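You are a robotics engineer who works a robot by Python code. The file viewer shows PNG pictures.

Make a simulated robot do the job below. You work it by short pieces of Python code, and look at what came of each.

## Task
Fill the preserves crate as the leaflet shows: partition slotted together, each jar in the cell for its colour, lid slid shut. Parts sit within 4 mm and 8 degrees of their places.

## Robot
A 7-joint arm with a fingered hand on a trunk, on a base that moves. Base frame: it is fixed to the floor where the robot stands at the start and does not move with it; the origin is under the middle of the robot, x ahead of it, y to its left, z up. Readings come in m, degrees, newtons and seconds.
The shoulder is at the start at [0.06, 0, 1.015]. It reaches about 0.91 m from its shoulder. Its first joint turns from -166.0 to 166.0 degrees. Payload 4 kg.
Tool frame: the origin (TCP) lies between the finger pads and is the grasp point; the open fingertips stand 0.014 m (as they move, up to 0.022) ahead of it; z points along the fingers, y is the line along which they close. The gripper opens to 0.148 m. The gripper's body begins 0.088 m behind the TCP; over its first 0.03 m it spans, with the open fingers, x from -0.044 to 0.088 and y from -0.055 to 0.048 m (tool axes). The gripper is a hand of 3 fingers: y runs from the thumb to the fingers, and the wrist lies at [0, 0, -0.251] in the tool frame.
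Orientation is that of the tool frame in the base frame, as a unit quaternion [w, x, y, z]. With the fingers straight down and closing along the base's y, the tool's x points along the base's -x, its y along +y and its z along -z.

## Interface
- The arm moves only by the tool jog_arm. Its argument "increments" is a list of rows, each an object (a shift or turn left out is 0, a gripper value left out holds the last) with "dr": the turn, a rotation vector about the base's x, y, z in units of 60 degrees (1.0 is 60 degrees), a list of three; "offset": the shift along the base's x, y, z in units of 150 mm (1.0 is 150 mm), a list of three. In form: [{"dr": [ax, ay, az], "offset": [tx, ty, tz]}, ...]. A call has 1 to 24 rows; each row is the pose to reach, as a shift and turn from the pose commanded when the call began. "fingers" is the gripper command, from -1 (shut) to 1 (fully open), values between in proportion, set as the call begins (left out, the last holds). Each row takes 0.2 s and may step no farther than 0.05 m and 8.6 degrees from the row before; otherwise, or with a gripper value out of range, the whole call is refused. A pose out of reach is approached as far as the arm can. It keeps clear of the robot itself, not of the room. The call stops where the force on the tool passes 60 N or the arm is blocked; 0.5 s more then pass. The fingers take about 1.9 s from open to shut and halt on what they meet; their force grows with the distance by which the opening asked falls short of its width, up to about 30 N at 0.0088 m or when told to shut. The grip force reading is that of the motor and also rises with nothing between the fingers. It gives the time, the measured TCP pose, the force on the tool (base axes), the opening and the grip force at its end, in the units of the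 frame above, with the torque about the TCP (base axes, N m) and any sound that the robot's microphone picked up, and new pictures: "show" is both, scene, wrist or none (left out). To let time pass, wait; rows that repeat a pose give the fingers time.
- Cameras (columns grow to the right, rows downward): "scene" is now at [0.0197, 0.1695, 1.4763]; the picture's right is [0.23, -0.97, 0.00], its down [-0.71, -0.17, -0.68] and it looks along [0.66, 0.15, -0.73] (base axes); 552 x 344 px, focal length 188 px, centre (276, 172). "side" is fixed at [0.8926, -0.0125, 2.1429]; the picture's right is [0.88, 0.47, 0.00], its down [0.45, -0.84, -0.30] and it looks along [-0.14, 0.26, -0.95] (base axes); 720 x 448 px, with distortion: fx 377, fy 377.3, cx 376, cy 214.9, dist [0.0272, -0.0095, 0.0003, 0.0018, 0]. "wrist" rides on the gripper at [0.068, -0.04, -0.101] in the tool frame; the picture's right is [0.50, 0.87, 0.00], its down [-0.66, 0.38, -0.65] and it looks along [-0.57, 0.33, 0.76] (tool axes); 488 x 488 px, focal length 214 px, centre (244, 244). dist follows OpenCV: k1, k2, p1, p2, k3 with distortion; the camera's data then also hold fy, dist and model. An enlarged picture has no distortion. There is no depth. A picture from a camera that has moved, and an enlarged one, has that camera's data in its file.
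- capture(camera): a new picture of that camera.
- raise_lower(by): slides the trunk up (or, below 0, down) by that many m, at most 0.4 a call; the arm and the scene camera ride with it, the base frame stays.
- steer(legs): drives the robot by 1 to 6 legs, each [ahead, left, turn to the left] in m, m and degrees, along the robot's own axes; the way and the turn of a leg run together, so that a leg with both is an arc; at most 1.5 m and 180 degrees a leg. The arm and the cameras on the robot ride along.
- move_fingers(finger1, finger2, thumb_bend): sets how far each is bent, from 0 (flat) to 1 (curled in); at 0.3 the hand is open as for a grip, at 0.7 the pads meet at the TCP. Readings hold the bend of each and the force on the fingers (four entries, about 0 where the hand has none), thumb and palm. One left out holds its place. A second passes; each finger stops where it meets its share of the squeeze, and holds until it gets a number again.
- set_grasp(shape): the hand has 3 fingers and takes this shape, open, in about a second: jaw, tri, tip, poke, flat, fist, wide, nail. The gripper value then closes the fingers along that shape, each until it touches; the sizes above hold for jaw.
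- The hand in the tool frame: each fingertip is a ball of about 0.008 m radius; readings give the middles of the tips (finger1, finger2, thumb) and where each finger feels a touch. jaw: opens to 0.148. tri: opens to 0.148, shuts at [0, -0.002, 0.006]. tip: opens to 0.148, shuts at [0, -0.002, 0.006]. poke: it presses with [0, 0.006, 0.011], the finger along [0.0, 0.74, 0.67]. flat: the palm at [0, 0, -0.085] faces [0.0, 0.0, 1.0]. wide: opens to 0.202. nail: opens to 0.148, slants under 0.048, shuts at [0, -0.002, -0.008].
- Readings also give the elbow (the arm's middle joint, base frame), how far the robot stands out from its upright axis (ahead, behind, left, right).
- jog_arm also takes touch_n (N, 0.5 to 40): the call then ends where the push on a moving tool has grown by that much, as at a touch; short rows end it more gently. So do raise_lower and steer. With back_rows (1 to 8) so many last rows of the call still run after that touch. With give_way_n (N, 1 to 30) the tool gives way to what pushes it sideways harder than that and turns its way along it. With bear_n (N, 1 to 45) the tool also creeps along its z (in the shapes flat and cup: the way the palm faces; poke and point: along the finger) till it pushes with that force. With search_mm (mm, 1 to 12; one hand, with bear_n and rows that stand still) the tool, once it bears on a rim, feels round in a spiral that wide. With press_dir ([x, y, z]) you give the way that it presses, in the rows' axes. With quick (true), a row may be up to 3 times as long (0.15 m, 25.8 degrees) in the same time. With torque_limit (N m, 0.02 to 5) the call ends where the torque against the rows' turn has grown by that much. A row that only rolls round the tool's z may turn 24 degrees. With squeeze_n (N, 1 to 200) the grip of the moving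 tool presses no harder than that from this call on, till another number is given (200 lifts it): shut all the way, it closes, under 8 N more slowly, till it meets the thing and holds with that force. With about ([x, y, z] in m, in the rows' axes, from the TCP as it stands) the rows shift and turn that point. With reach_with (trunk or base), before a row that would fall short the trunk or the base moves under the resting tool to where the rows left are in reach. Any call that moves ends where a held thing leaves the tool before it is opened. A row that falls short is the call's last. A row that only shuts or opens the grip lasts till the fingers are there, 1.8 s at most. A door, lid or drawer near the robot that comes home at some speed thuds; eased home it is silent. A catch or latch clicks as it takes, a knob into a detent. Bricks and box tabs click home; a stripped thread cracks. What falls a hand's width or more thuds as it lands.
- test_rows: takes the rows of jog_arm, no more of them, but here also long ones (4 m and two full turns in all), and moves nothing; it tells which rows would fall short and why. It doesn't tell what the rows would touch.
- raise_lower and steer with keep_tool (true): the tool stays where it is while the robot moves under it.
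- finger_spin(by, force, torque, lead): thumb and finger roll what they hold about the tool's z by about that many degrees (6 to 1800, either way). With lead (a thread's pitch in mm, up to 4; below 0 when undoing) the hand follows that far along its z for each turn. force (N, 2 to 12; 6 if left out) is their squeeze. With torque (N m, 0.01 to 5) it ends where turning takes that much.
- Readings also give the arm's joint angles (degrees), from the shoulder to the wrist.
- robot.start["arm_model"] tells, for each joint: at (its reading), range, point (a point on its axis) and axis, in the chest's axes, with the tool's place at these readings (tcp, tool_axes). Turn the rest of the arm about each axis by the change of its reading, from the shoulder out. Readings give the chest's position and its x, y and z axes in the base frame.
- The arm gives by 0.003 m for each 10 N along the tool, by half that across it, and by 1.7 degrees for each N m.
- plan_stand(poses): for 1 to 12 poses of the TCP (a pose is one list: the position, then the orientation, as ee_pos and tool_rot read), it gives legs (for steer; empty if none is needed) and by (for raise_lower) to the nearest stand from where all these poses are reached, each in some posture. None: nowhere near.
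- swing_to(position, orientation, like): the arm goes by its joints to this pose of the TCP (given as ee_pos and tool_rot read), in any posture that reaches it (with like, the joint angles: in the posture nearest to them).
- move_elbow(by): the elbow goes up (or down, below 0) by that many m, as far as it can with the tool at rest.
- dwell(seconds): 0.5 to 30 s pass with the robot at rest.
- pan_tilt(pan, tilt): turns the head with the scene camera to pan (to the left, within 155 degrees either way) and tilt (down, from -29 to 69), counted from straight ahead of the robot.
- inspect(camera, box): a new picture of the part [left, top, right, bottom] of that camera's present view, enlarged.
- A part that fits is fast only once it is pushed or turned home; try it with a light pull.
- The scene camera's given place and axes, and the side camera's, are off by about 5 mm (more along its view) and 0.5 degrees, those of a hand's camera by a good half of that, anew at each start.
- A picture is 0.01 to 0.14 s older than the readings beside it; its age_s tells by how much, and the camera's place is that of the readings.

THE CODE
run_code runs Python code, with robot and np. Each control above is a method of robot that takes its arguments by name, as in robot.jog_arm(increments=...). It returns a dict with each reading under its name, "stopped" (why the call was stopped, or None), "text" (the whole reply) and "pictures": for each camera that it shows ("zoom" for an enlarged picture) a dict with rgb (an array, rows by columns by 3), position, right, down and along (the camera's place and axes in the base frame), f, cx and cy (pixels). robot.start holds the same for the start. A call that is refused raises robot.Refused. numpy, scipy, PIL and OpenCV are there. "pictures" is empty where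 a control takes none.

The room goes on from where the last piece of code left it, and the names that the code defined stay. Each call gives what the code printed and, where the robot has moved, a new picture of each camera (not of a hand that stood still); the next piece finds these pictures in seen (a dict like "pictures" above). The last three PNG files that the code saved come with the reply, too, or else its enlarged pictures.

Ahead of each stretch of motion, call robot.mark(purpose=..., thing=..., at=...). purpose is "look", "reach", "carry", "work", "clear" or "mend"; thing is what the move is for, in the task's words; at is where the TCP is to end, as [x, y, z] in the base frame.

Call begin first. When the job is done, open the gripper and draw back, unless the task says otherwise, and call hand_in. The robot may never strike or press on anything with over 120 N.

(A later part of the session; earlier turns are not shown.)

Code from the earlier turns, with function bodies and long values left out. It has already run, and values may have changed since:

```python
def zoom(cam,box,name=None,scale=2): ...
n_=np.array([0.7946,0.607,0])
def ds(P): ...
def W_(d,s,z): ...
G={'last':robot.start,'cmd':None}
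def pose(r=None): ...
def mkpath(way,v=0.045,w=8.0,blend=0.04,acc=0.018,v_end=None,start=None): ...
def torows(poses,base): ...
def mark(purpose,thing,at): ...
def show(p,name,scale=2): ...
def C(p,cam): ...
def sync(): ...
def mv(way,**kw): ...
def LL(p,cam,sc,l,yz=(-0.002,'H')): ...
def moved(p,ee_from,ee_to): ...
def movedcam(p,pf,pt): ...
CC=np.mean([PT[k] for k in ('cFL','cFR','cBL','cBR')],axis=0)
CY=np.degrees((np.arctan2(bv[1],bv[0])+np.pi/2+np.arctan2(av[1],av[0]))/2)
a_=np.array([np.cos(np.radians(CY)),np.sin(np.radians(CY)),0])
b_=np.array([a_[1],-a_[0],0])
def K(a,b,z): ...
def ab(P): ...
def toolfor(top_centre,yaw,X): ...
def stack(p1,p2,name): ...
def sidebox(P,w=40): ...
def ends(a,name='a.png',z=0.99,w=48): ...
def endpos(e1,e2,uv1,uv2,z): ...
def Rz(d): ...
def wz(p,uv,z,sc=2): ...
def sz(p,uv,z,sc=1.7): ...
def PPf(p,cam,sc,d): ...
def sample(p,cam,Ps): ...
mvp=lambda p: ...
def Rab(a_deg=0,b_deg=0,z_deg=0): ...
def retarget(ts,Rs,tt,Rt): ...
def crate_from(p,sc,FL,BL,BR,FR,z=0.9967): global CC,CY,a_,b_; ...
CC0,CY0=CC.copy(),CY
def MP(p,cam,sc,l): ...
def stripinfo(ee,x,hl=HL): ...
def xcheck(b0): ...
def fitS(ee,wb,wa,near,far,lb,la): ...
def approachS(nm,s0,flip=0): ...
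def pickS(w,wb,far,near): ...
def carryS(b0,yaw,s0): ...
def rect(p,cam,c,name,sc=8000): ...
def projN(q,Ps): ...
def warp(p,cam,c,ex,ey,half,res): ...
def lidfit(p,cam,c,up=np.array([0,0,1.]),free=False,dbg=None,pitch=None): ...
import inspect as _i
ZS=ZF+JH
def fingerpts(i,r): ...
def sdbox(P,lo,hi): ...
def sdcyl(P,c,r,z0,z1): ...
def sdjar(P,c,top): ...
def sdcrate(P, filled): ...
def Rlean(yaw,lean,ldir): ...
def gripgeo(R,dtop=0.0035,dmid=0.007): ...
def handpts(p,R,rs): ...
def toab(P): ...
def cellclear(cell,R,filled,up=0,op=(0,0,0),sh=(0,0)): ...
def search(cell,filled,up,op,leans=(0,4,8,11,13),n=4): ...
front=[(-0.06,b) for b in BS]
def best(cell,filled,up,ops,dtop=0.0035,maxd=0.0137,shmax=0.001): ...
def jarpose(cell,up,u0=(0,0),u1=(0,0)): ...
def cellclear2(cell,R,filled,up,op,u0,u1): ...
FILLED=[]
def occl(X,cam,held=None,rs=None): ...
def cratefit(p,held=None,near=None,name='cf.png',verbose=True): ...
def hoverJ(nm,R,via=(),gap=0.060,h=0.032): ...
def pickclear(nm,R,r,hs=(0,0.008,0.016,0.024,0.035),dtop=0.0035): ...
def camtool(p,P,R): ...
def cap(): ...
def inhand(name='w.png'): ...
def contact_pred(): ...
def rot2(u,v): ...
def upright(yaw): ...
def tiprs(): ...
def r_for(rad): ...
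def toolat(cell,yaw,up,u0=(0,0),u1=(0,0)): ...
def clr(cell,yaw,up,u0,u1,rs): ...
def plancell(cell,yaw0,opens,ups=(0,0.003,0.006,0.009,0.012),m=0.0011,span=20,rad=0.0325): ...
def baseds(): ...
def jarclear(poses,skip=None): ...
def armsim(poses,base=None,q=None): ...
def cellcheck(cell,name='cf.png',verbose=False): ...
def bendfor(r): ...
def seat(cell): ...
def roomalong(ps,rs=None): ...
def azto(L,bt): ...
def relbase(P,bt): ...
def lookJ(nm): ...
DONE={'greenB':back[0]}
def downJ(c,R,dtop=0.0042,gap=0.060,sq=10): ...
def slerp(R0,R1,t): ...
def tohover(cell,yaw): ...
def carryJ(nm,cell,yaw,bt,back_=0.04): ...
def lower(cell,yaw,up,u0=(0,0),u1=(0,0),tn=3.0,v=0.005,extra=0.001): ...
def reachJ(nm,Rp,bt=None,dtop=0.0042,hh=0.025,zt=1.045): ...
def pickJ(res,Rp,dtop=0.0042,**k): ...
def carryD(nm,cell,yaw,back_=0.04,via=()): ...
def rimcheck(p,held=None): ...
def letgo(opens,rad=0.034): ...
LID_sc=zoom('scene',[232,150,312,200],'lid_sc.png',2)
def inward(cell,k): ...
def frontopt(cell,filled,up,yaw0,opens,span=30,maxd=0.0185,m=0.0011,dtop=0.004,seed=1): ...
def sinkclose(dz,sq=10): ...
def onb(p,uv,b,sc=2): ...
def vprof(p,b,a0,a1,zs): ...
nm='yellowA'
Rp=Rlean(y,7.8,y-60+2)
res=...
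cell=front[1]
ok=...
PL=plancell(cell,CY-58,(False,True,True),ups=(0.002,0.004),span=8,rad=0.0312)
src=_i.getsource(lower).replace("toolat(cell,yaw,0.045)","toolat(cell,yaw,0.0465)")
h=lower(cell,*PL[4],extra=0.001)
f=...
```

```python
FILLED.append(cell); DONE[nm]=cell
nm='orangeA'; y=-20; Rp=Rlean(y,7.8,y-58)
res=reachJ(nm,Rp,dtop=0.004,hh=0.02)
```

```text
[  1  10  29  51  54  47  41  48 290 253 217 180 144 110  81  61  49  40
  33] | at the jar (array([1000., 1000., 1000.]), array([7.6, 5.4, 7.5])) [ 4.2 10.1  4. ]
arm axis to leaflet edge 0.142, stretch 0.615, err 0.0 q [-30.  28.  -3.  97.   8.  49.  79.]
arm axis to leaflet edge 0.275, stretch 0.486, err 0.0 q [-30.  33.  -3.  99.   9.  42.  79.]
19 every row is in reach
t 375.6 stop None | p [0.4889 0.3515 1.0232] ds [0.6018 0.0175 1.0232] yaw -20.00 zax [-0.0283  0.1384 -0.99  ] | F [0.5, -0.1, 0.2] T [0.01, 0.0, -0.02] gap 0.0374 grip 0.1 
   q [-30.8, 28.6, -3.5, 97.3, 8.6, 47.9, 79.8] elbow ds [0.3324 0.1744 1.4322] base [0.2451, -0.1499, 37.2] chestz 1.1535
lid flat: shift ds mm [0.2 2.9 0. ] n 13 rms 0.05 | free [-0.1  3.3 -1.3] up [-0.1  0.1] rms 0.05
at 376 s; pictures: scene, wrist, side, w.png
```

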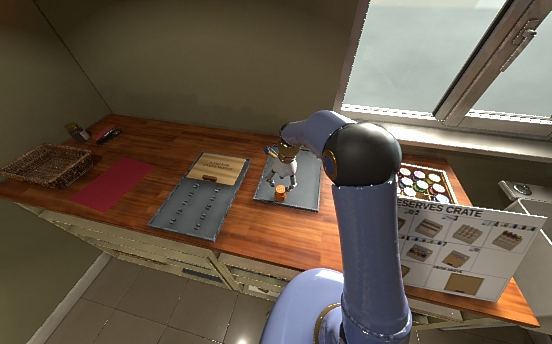

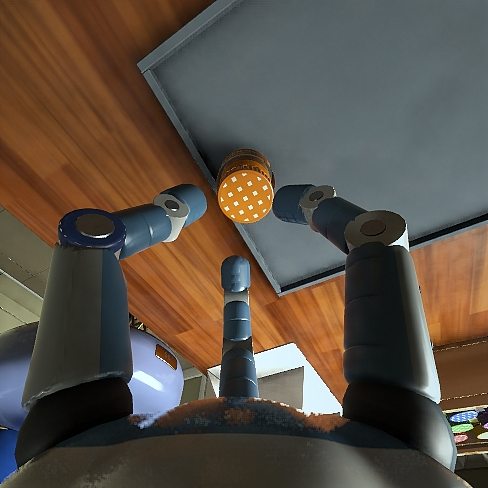

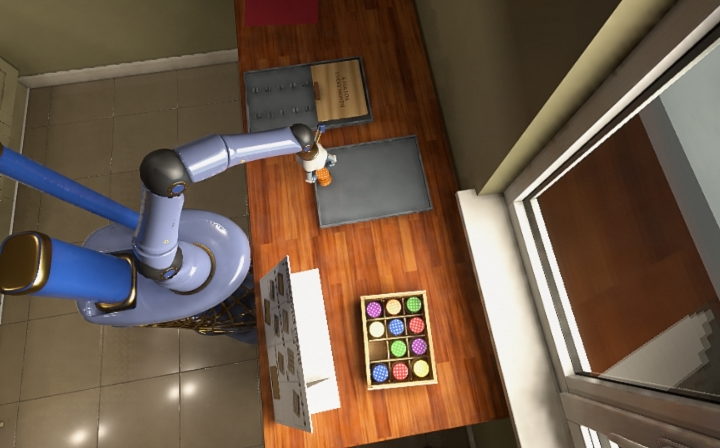

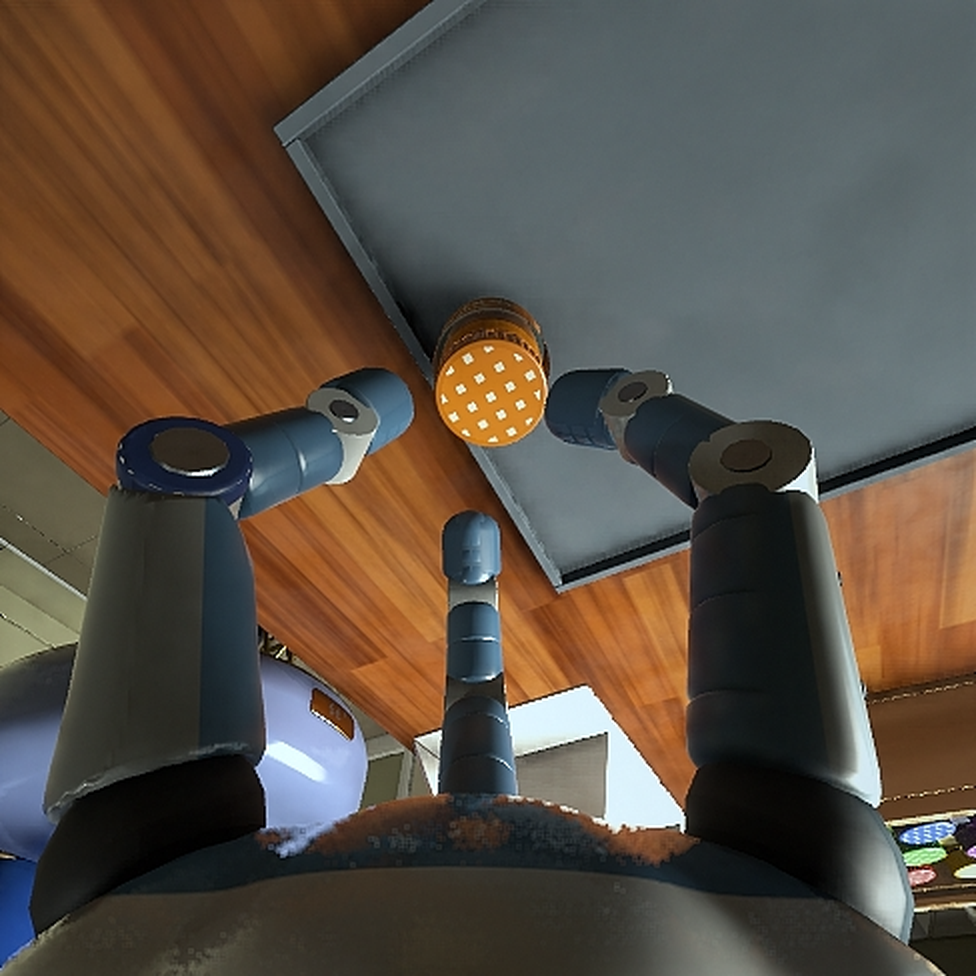

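```python
print(G['last']['fingertips'])
def pickJ2(res,Rp,dtop):
    ok=pickJ(res,Rp,dtop)
    if not ok:
        o=contact_pred()
        if not G['last']['stopped'] and o[:,1].min()>0 and np.ptp(o[:,0])<0.008: sinkclose(0.0035-o[:,1].min()); ok=True
    return ok
ok=pickJ2(res,Rp,0.004); cell=front[2]; print(G['last']['fingertips'])
```

```text
[[0.025, 0.0148, 0.0064], [-0.0323, 0.0129, 0.0075], [0.0, -0.0316, 0.0053]]
t 378.0 stop None | p [0.488  0.3518 0.9765] ds [0.6013 0.0167 0.9765] yaw -19.91 zax [-0.0284  0.1383 -0.99  ] | F [0.1, 0.1, 0.0] T [0.04, 0.01, 0.01] gap 0.0591 grip 0.0 
   q [-30.2, 33.1, -2.9, 99.4, 9.6, 41.4, 78.3] elbow ds [0.3517 0.1651 1.4164] base [0.2451, -0.1499, 37.2] chestz 1.1535
lid in tool [ 1.4 -0.1  0.6] moved [0.7 0.3 0.6] turned 0.5 | tilt (a,b) [ 0.  -0.1] n 13 rms 0.04 ds [0.6025 0.0157 0.9761]
   tip depth [ 2.3 11.4  3.4] radius [37.1 37.6 38.9] ff [0.0, 0.0, 0.0, 0.1, 0.0, 0.0] F [0.1, 0.1, 0.0]
   at contact: r [29.9 28.8 28.8] depth [3.5 9.7 3.4]
t 379.6 stop None | p [0.4877 0.3517 0.9761] ds [0.601  0.0166 0.9761] yaw -19.91 zax [-0.0284  0.1383 -0.99  ] | F [-0.1, -0.6, 1.0] T [-0.03, -0.04, -0.02] gap 0.0415 grip 9.3 
   q [-30.3, 33.2, -2.9, 99.4, 9.6, 41.3, 78.4] elbow ds [0.3517 0.1651 1.4164] base [0.2451, -0.1499, 37.2] chestz 1.1535
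   tips [[0.0256, 0.0138, 0.0046], [-0.0221, 0.0129, 0.0046], [-0.0001, -0.0261, 0.0055]] ff [9.0, 7.4, 0.1, 0.0, 8.8, 0.0]
lid in tool [ 0.8  0.2 -0.6] moved [-0.6  0.3 -1.2] turned 0.4 | tilt (a,b) [-0.   0.3] n 13 rms 0.04 ds [0.6017 0.0163 0.9768]
   tip depth [3.2 8.7 4.3] radius [28.6 25.3 26.6] ff [9.0, 7.4, 0.1, 0.0, 8.8, 0.0] F [-0.1, -0.6, 1.0]
[[0.0256, 0.0138, 0.0046], [-0.0221, 0.0129, 0.0046], [-0.0001, -0.0261, 0.0055]]
at 380 s; pictures: scene, wrist, side, w.png
```

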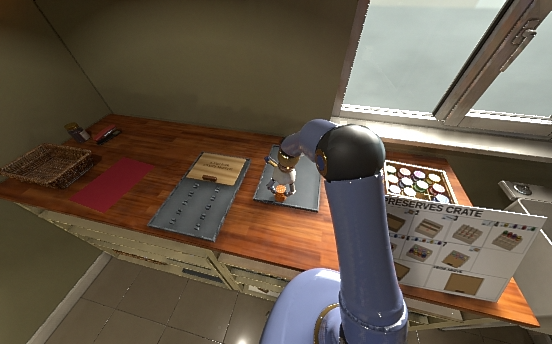

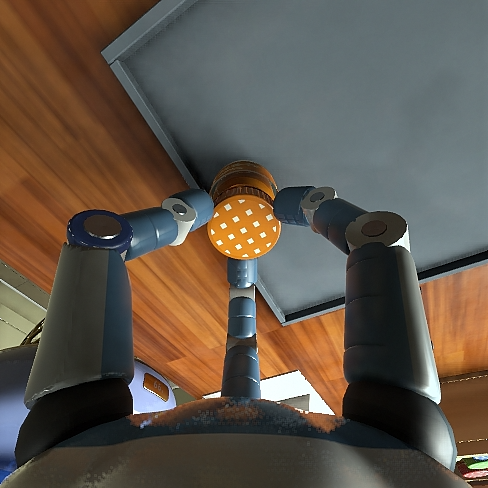

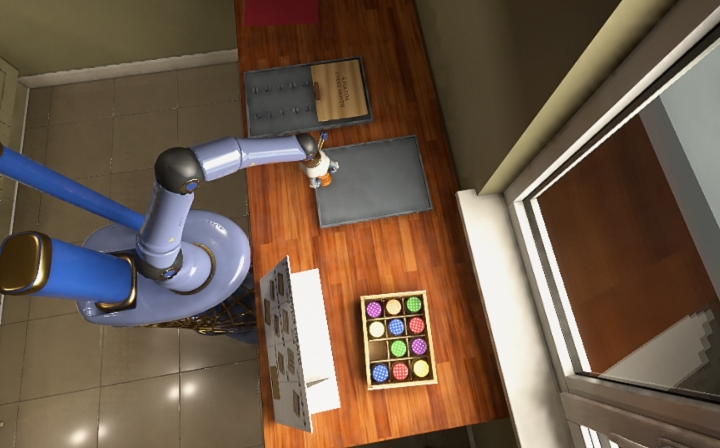

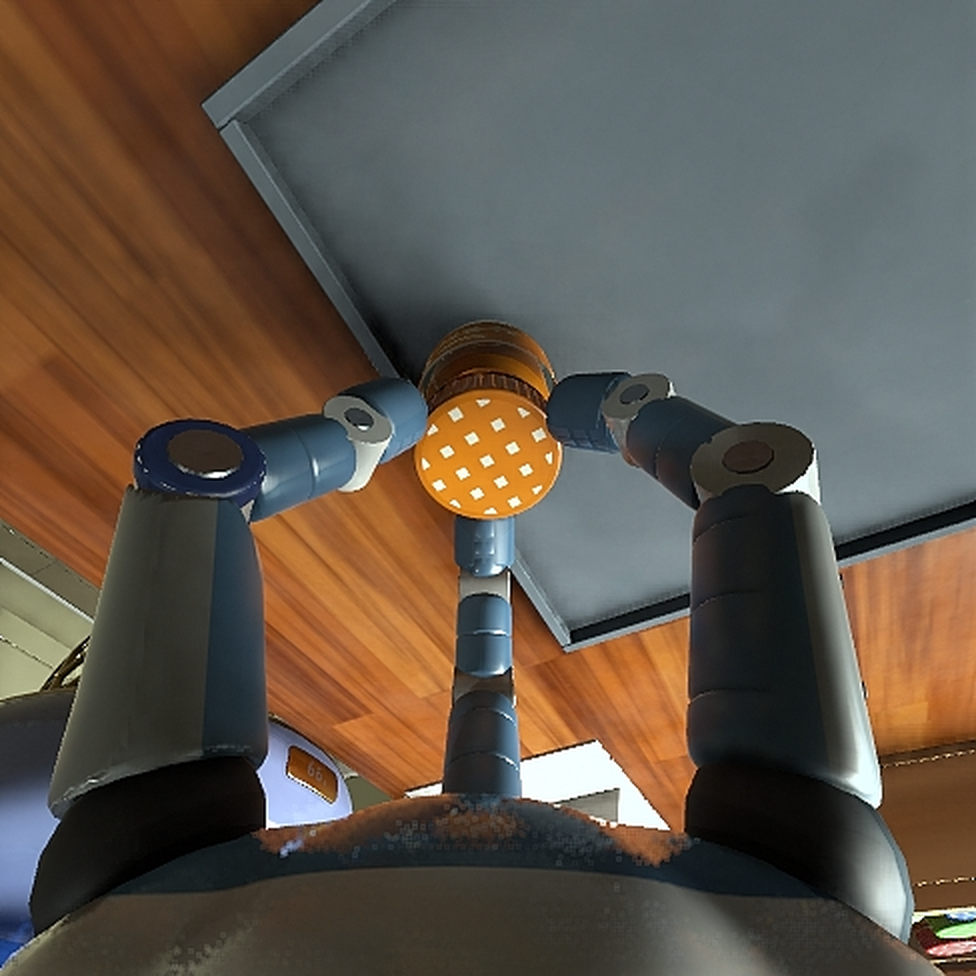

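```python
PL=plancell(cell,CY-58,(False,True,True),ups=(0.0,0.002,0.004),span=8,rad=0.0315); yaw=PL[2][0]
e=carryD(nm,cell,yaw,back_=0.0,via=[W_(0.71,0.28,1.10)])
if e is not None: P,R=pose(); rimcheck(G['pw'],P+R@G['jc'])
```

```text
up 0 yaw -24.0 u0 [ 0.1 -0. ] u1 [-0.4  0. ] clear [-1.4 -1.4 -1.4]
up 2 yaw -23.9 u0 [0.1 0. ] u1 [-0.3  0. ] clear [-0.6 -0.5 -0.6]
up 4 yaw -23.9 u0 [ 0.5 -0. ] u1 [-0. -0.] clear [0.3 0.3 0.3]
[1000 1000 1000 1000 1000 1000 1000 1000 1000 1000 1000 1000 1000 1000
 1000 1000 1000 1000 1000 1000 1000 1000 1000 1000 1000 1000]
arm axis to leaflet edge 0.120, stretch 0.663, err 0.1 q [ 31.  58. -11.  42.  17.  81.  22.]
jar to crate [99. 99. 99. 99. 99. 99. 99. 99. 99. 99. 99. 99. 99. 55. 37. 37. 41. 52.
 52. 52. 41. 22.  8.  5.  4.  3.]
26 every row is in reach
t 385.6 stop None | p [ 0.9204 -0.0581  1.033 ] ds [0.6961 0.6048 1.033 ] yaw -23.00 zax [-0.0192  0.1307 -0.9912] | F [0.1, -0.2, -2.1] T [-0.02, -0.01, -0.01] gap 0.0407 grip 10.1 
   q [31.2, 58.6, -10.4, 41.3, 16.6, 81.8, 21.1] elbow ds [0.4201 0.4336 1.3003] base [0.2451, -0.1499, 37.2] chestz 1.1535
lid in tool [ 1.5 -0.1 -0.5] moved [ 0.6 -0.3  0.1] turned 0.4 | tilt (a,b) [0.1 0.2] n 13 rms 0.05 ds [0.6973 0.6041 1.0336]
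   tip depth [4.1 8.6 4.4] radius [28.5 26.3 26.3] ff [8.8, 7.4, 0.1, 0.1, 9.3, 0.1] F [0.1, -0.2, -2.1]
  crate seen at the cell: shift mm [-2.8  1.7] turn 0.15 dz -0.5 n 8
  jar bottom off cell centre (a,b) mm [3.5 0.1] height over partition 11.7
   right 0.1278 at -0.05 off 1.6 mm str 9 n 21
   right 0.1278 at 0.07 off 1.3 mm str 11 n 8
at 386 s; pictures: scene, wrist, side, cf.png
```

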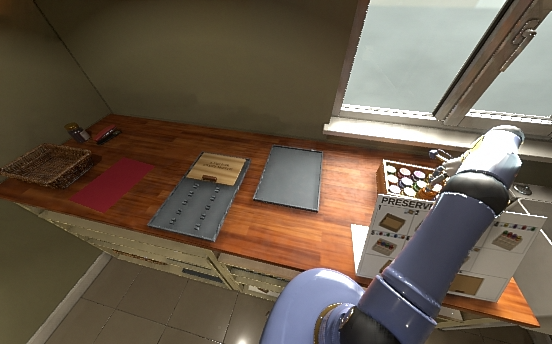

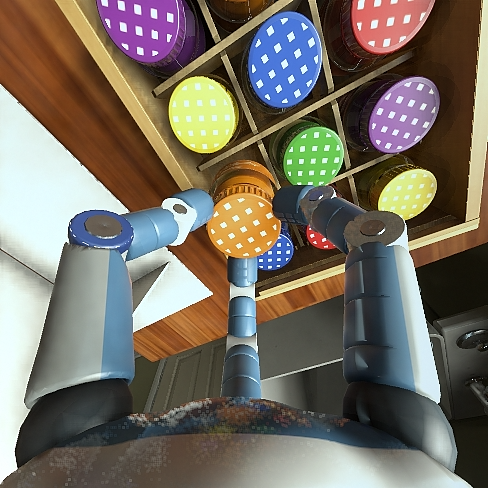

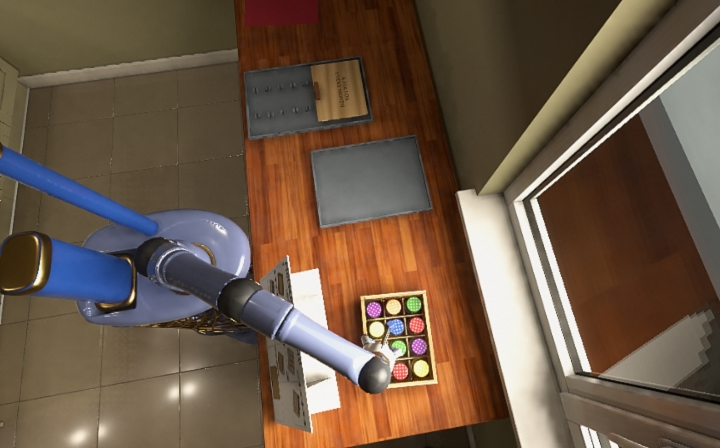

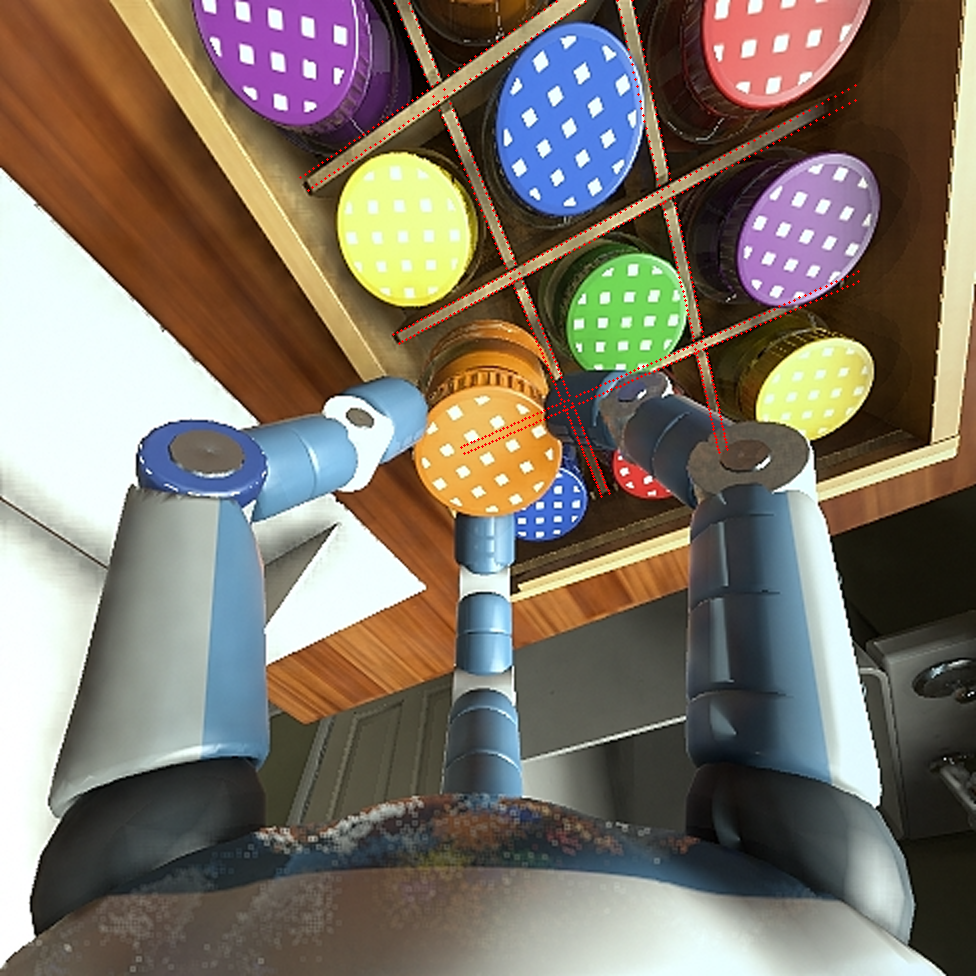

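```python
armsim([toolat(cell,yaw,0.004)])
h=lower(cell,-23.9,0.004,(0.0005,0),(0.0003,0),extra=0.0005)
if h<0.009:
    P,R=pose(); mark('clear',nm[:-1]+' jar',P+[0,0,0.06]); r=letgo((0,1,1),0.0315); f=seat(cell)
LID_sd=zoom('side',[295,48,385,132],'lid_sd.png',1.7)
```

```text
arm axis to leaflet edge 0.121, stretch 0.633, err 0.0 q [ 31.  60. -10.  48.  17.  74.  20.]
room on the way [25.3, 21.2, 17.3, 13.7, 10.7, 7.9, 4.3, 1.8, -0.5]
t 388.2 stop None | p [ 0.9166 -0.0565  0.9816] ds [0.694  0.6013 0.9816] yaw -24.02 zax [-0.011   0.1236 -0.9923] | F [1.5, -0.4, -0.3] T [-0.08, 0.01, 0.03] gap 0.0402 grip 10.7 
   q [30.5, 59.1, -10.4, 49.6, 16.8, 72.9, 20.4] elbow ds [0.4256 0.4346 1.2987] base [0.2451, -0.1499, 37.2] chestz 1.1536
lid in tool [ 1.4 -0.3 -0.4] moved [-0.1 -0.2  0.1] turned 0.2 | tilt (a,b) [-0.1 -0.3] n 13 rms 0.04 ds [0.6951 0.6004 0.9822]
   tip depth [4.4 8.5 4.8] radius [27.2 26.4 26.7] ff [9.7, 9.5, 0.0, 0.0, 9.6, 0.0] F [1.5, -0.4, -0.3]
  jar over the floor 1.8 mm
{'finger2': 0.578, 'thumb_bend': 0.577} | t 389.5 F [3.0, 2.9, 2.7] bend [0.59, 0.56, 0.57] ff [0.6, 4.4, 0.1, 0.0, 0.2, 0.0] r [28.2 33.6 31.6] []
seated: off [ 2.4 -2.4] z 1.3 tilt [-0.9 -0.2] n 13
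at 390 s; pictures: scene, wrist, side, w.png, lid_sd.png
```

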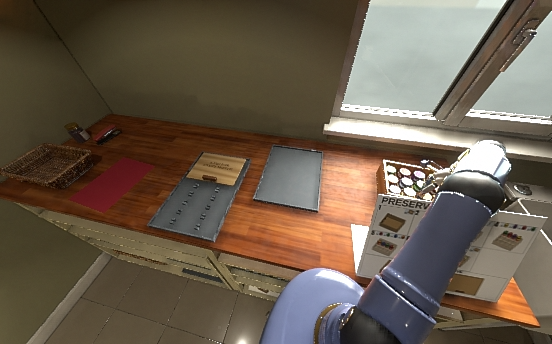

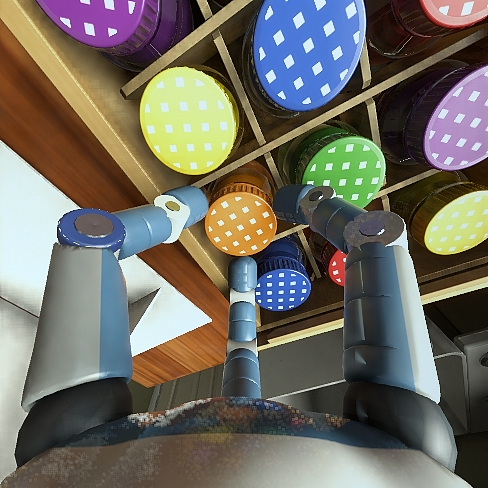

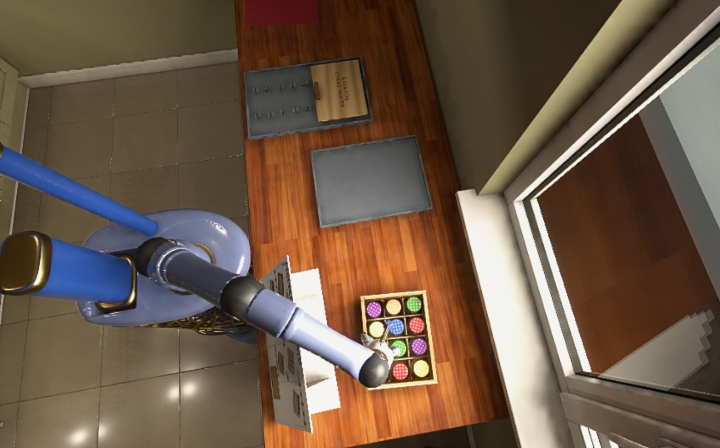

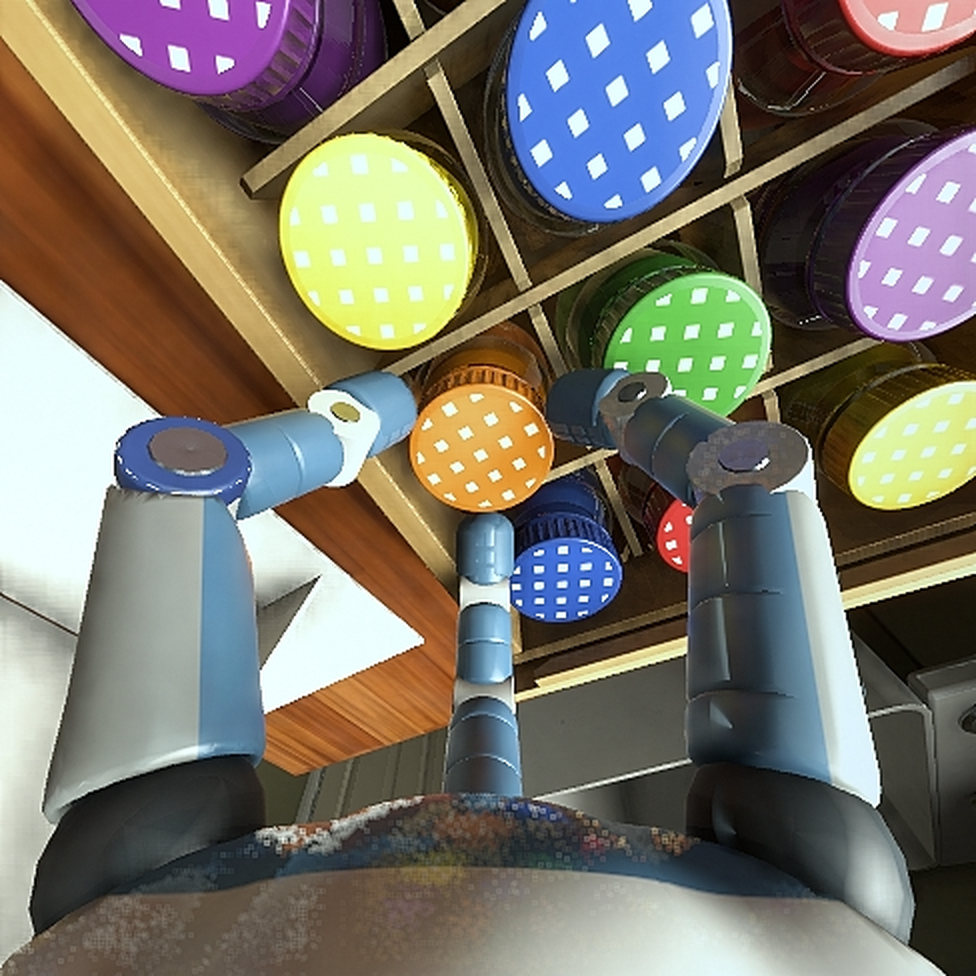

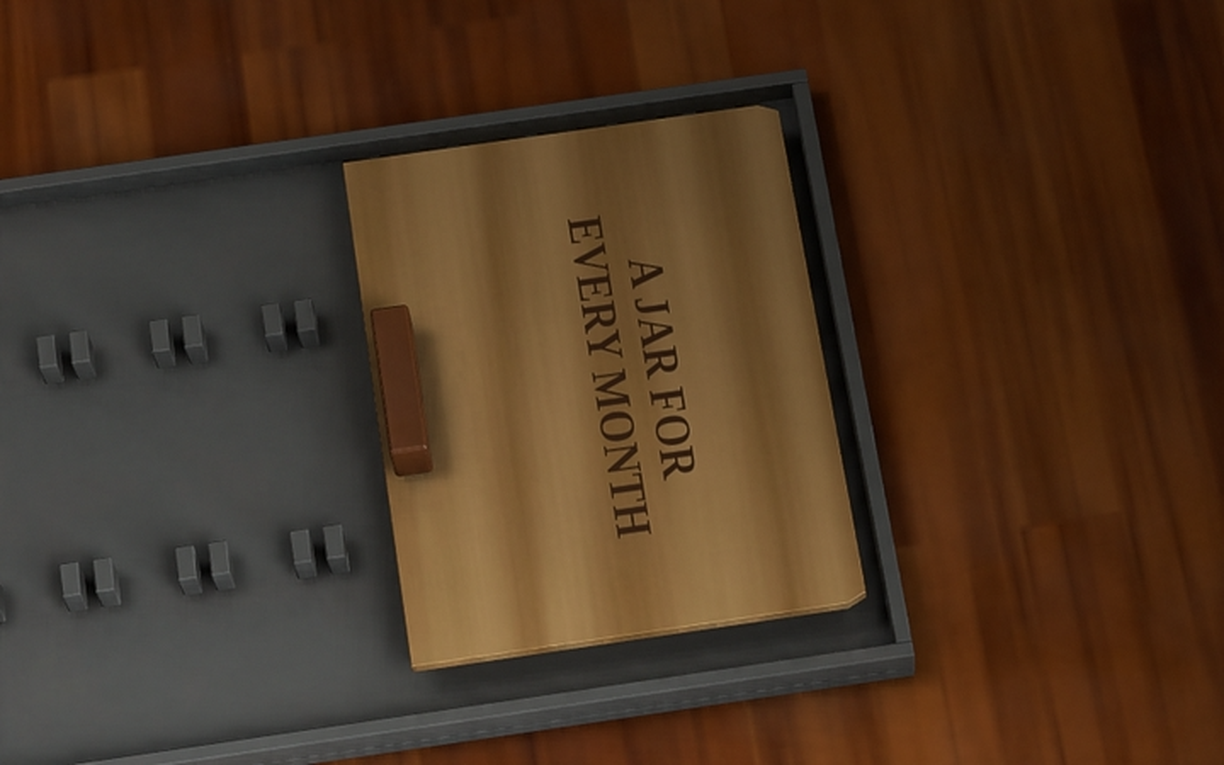

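```python
FILLED.append(cell); DONE[nm]=cell
SD=dict(FL=(343.5,163),FR=(412,667),BL1=(757,105),BL2=(778,110),BR2=(865,594),BR1=(849,605),hLF=(371,310),hLB=(408,305),hRF=(391,449),hRB=(428,445),bRF=(396,475))
SC=dict(FL=(131,486),FR=(842,618),BL1=(293,133),BL2=(307,122),BR2=(917,219),BR1=(922,236),hLF=(377,487),hLB=(388,455),hRF=(583,520),hRB=(591,489),bRF=(582,553))
def rayq(q,u,v):
    d=np.array(q['along'])+((u-q['cx'])*np.array(q['right'])+(v-q['cy'])*np.array(q['down']))/q['f']; return np.array(q['position']),d/np.linalg.norm(d)
def tri2(rs):
    A=sum(np.eye(3)-np.outer(d,d) for o,d in rs); b=sum((np.eye(3)-np.outer(d,d))@o for o,d in rs); X=np.linalg.solve(A,b)
    return X,max(np.linalg.norm(np.cross(X-o,d)) for o,d in rs)
LP={}
for k in SD:
    X,e=tri2([rayq(C(LID_sd,'side'),SD[k][0]/1.7,SD[k][1]/1.7),rayq(C(LID_sc,'scene'),SC[k][0]/2,SC[k][1]/2)]); LP[k]=X; print(k,ds(X),'%.1f'%(e*1000))
print('width',np.linalg.norm(LP['FL']-LP['FR']),np.linalg.norm(LP['BL1']-LP['BR1']))
pl=zoom('side',[245,245,375,440],'leaf.png',2)
```

```text
FL [ 0.6135 -0.4579  0.9267] 0.2
FR [ 0.6131 -0.2133  0.927 ] 0.3
BL1 [ 0.7897 -0.4566  0.9291] 0.6
BL2 [ 0.7982 -0.4538  0.9277] 0.6
BR2 [ 0.7974 -0.2161  0.9285] 0.9
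BR1 [ 0.7904 -0.213   0.9271] 0.9
hLF [ 0.6179 -0.3704  0.9446] 0.7
hLB [ 0.633  -0.3712  0.9432] 0.6
hRF [ 0.6181 -0.3008  0.9473] 0.1
hRB [ 0.6329 -0.3017  0.9453] 0.1
bRF [ 0.6176 -0.301   0.9299] 0.5
width 0.24458057615159554 0.24364491789984039
at 390 s; pictures: leaf.png
```

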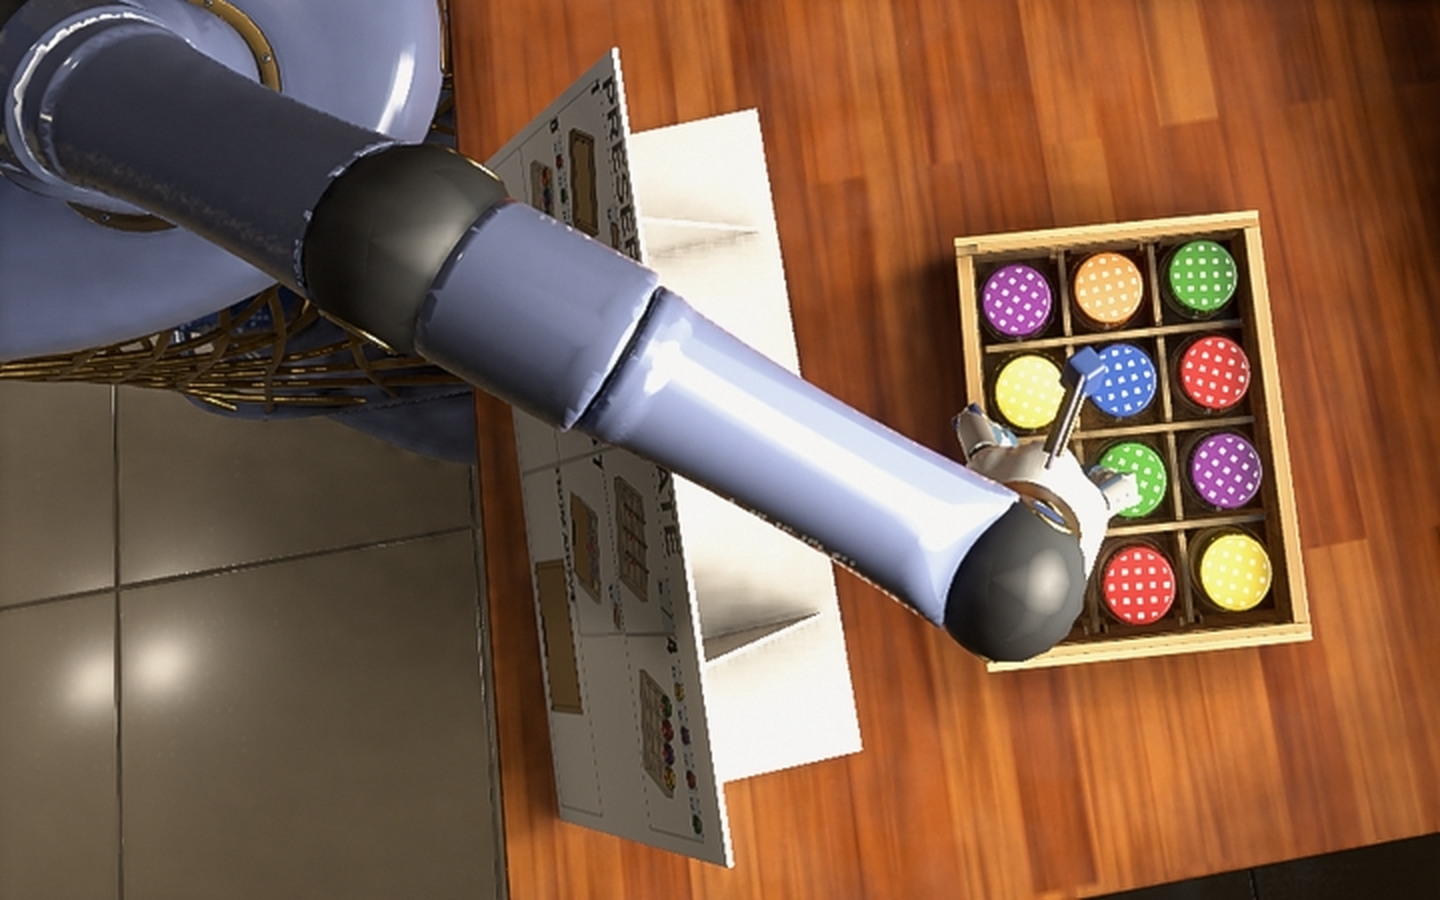

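```python
print('before',ds(CC),CY); crate_from(pl,2,(954,238),(1257,211),(1312,638),(988,670)); print(ds(CC),CY)
pa=zoom('scene',[360,180,410,211],'la.png',2); pb=zoom('scene',[502,200,552,231],'lb.png',2)
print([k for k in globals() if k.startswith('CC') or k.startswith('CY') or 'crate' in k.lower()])
```

```text
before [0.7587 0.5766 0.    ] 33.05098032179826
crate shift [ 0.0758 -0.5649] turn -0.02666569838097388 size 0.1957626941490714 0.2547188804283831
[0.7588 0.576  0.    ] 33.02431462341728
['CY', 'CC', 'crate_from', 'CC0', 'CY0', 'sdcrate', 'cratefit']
at 390 s; pictures: la.png, lb.png
```

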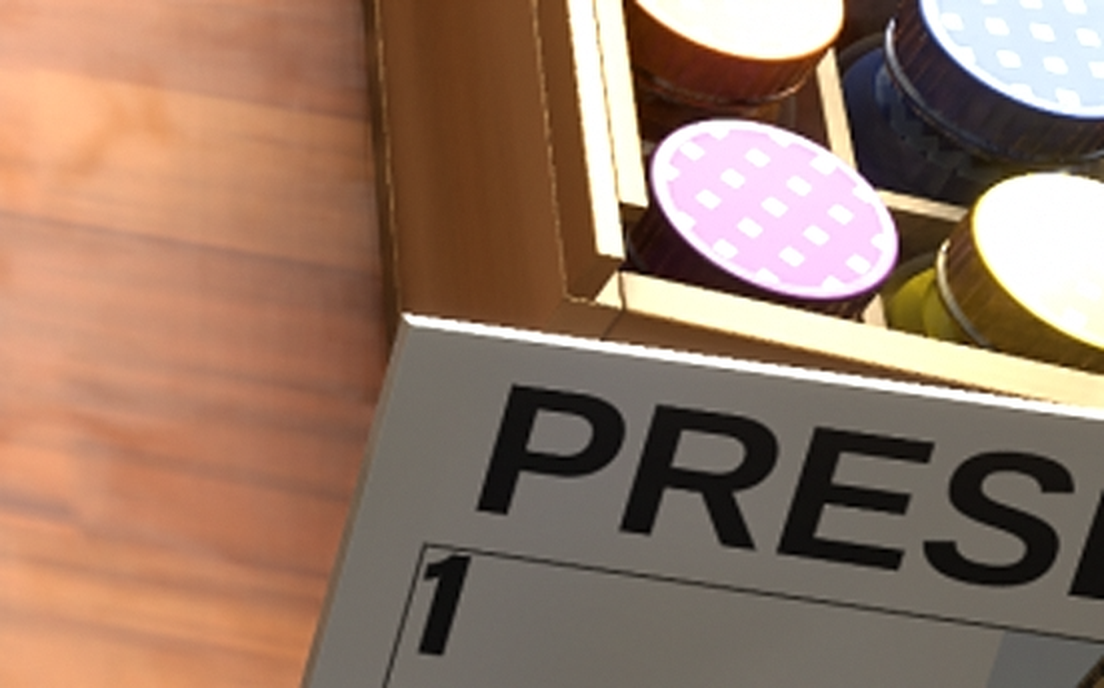

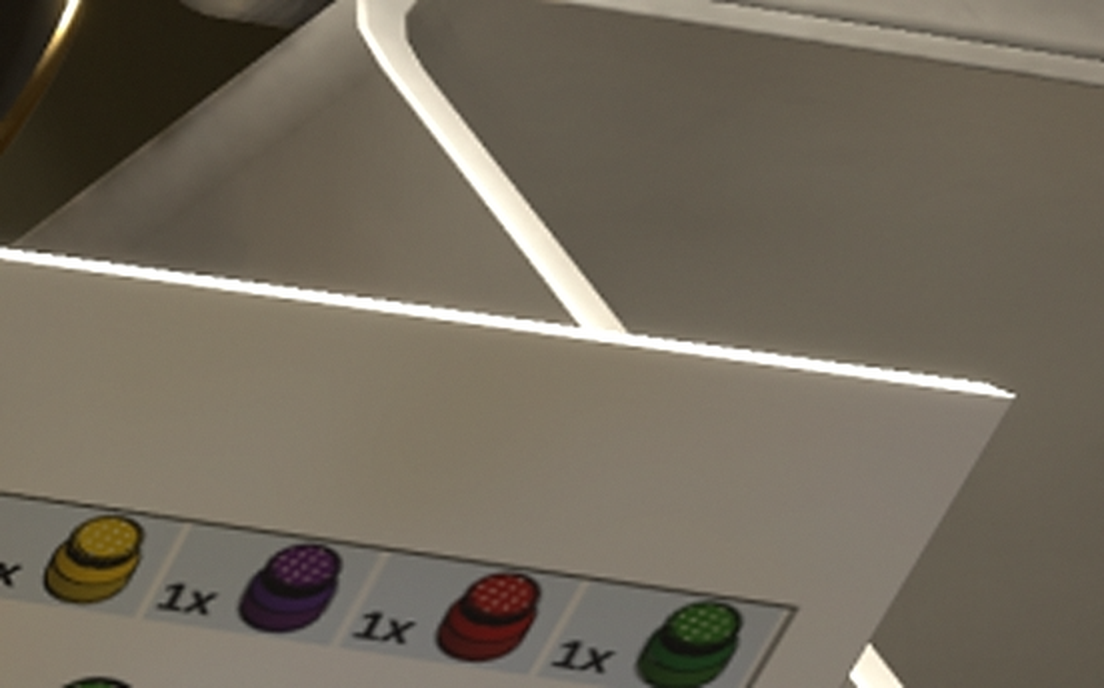

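```python
E0,e0=tri2([rayq(C(pa,'scene'),403/2,314/2),rayq(C(pl,'side'),618/2,49/2)]); E1,e1=tri2([rayq(C(pb,'scene'),985/2,383/2),rayq(C(pl,'side'),734/2,866/2)])
print(ds(E0),e0,ds(E1),e1,'| start crate',ds(CC0),CY0)
Bt=sz(pl,(560,820),0.908,2); print('bottom right front',ds(Bt),'gusset tips',ds(sz(pl,(759,232),0.908,2)),ds(sz(pl,(820,613),0.908,2)))
le=(E1-E0)/np.linalg.norm(E1-E0); lv=(E1-Bt-0.004*n_); lv-=le*(lv@le); LH=np.linalg.norm(lv); lv/=LH; ln_=np.cross(le,lv); ln_*=np.sign(ln_@n_); print('slope',np.degrees(np.arccos(lv[2])),LH)
def sdleaf(P):
    Q=np.stack([(P-E0)@le,(P-E0)@lv,(P-E0)@ln_],-1); return sdbox(Q,(0,-LH,-0.004),(np.linalg.norm(E1-E0),0,0))
def bodypts():
    g=lambda xs,ys,zs:np.array([[x,y,z] for x in xs for y in ys for z in zs])
    body=g(np.linspace(-.044,.044,5),(-.048,0,.048),np.linspace(-.136,-.085,8))
    cam=g((0.055,0.088),(-.055,-.025),np.linspace(-.12,-.088,5)); br=np.linspace([.07,-.05,-.12],[.035,-.028,-.17],8)
    th=np.linspace(0,2*np.pi,16)[:,None]; fl=np.vstack([np.c_[0.038*np.cos(th),0.038*np.sin(th),np.full((16,1),z)] for z in np.linspace(-.21,-.136,10)])
    return dict(body=body,cam=np.vstack([cam,br]),flange=fl)
BP=bodypts()
def leafroom(P,R,rs=(0.01,0.01,0.025)):
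    o={k:sdleaf(v@R.T+P).min() for k,v in BP.items()}; S,rad=handpts(P,R,rs); o['fingers']=(sdleaf(S)-rad).min(); o['wrist']=sdleaf(P-0.251*R[:,2])-0.05
    return o
LL_,LT=0.185,0.004
def lidtool(x0,phi,thg,dl=0.0,dz=0.0):
    """tool pose for the lid's leading lower edge at a=-0.084+x0, lid tilted phi (handle up), hand leaning thg toward the crate"""
    E=K(-0.084+x0+dl,0,0.983+dz); f=np.radians(phi); ex=np.cos(f)*a_-np.sin(f)*np.array([0,0,1.]); ez=np.cross(b_,ex); ez*=np.sign(ez[2])
    H=E-ex*(LL_-0.012)+ez*(LT+0.0105); R=Rlean(CY,phi+thg,CY); return H-R@np.array([0,-0.0105,0.006]),R
for dl in (0,0.02,0.035):
  for thg in (-5,0,8):
    print('shift',dl,'grip lean',thg,[ '%d/%d:%d%s'%(x0*1000,phi,min(leafroom(*lidtool(x0,phi,thg,dl)).values())*1000,min((v,k) for k,v in leafroom(*lidtool(x0,phi,thg,dl)).items())[1][0]) for x0,phi in ((-.003,30),(-.003,25),(-.003,18),(.008,22),(.012,15),(.018,10),(.03,5),(.05,2.5))])
```

```text
[0.5038 0.3223 1.1656] 0.0004449598223355338 [0.5208 0.7414 1.1654] 0.0004127306532647984 | start crate [0.7536 0.5761 0.    ] 32.516424546220705
bottom right front [0.3685 0.7473 0.908 ] gusset tips [0.536  0.4063 0.908 ] [0.5458 0.6549 0.908 ]
slope 29.96592276939857 0.2971530340781629
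shift 0 grip lean -5 ['-3/30:-1f', '-3/25:-5f', '-3/18:-14f', '8/22:0f', '12/15:-4f', '18/10:-2f', '30/5:-1b', '50/2:2b']
shift 0 grip lean 0 ['-3/30:3f', '-3/25:-1f', '-3/18:-6f', '8/22:5f', '12/15:1b', '18/10:-1b', '30/5:-1b', '50/2:11b']
shift 0 grip lean 8 ['-3/30:10f', '-3/25:5f', '-3/18:0f', '8/22:12f', '12/15:12f', '18/10:12b', '30/5:12b', '50/2:27b']
shift 0.02 grip lean -5 ['-3/30:16f', '-3/25:11f', '-3/18:2f', '8/22:17f', '12/15:9b', '18/10:1b', '30/5:4b', '50/2:19b']
shift 0.02 grip lean 0 ['-3/30:20f', '-3/25:15f', '-3/18:10f', '8/22:22f', '12/15:19b', '18/10:13b', '30/5:13b', '50/2:28b']
shift 0.02 grip lean 8 ['-3/30:27f', '-3/25:22f', '-3/18:17f', '8/22:29f', '12/15:29f', '18/10:31b', '30/5:31b', '50/2:45b']
shift 0.035 grip lean -5 ['-3/30:29f', '-3/25:24f', '-3/18:15f', '8/22:31f', '12/15:24b', '18/10:16b', '30/5:17b', '50/2:32b']
shift 0.035 grip lean 0 ['-3/30:33f', '-3/25:28f', '-3/18:23f', '8/22:35f', '12/15:33f', '18/10:27b', '30/5:27b', '50/2:41b']
shift 0.035 grip lean 8 ['-3/30:41f', '-3/25:35f', '-3/18:30f', '8/22:42f', '12/15:42f', '18/10:45b', '30/5:46b', '50/2:60b']
at 390 s; pictures: none, as the robot has not moved
```

```python
P,R=pose(); sync(); Rq=Rlean(CY,8,CY+180); Pq=K(-0.0977-0.034,0,1.012)
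way=[(P+[0,0,0.022],R),(P+[0,0,0.05]-0.008*a_,slerp(R,Rq,0.1)),(Pq+[0,0,0.022]+0.01*a_,slerp(R,Rq,0.9)),(Pq,Rq)]; kw=dict(v=0.03,acc=0.008,v_end=0.01,blend=0.02)
ps=mkpath(way,**kw); print(roomalong(ps)); armsim(ps+[(K(-0.12,0,0.9835),Rq),(K(-0.08,0,0.9835),Rq)]); print([round(min(leafroom(*x,rs=[.03]*3).values())*1000) for x in ps])
r_=robot.test_rows(increments=torows(ps,G['cmd'])); print(r_['text'].split('\n')[0][:200])
if 'every row' in r_['text'] and G['leaf']>0.09:
    mark('reach','preserves crate, to make room for the lid',K(-0.112,0,0.9835)); r=mv(way,**kw)
    p=cap(); show(p,'w.png',2); cratefit(p,None,(-0.06,0),None,False)
```

```text
[ 1 11 28 34 34 35 36 37 38 28 22]
arm axis to leaflet edge 0.108, stretch 0.635, err 0.0 q [ 31.  46.  -0.  74.   5.  53. -30.]
[118, 113, 103, 92, 82, 73, 65, 58, 52, 49, 50]
every row is in reach
t 392.2 stop None | p [ 0.8387 -0.0722  1.0107] ds [0.6226 0.5665 1.0107] yaw 32.90 zax [ 0.107   0.0757 -0.9914] | F [-0.8, -0.1, -0.7] T [0.01, -0.05, 0.0] gap 0.0372 grip 0.0 
   q [32.8, 35.8, -2.4, 87.3, 7.1, 50.7, -34.6] elbow ds [0.3547 0.3974 1.4057] base [0.2451, -0.1499, 37.2] chestz 1.1528
  crate seen at the cell: shift mm [-0.   1.6] turn 0.09 dz -0.0 n 2
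at 392 s; pictures: scene, wrist, side, w.png
```

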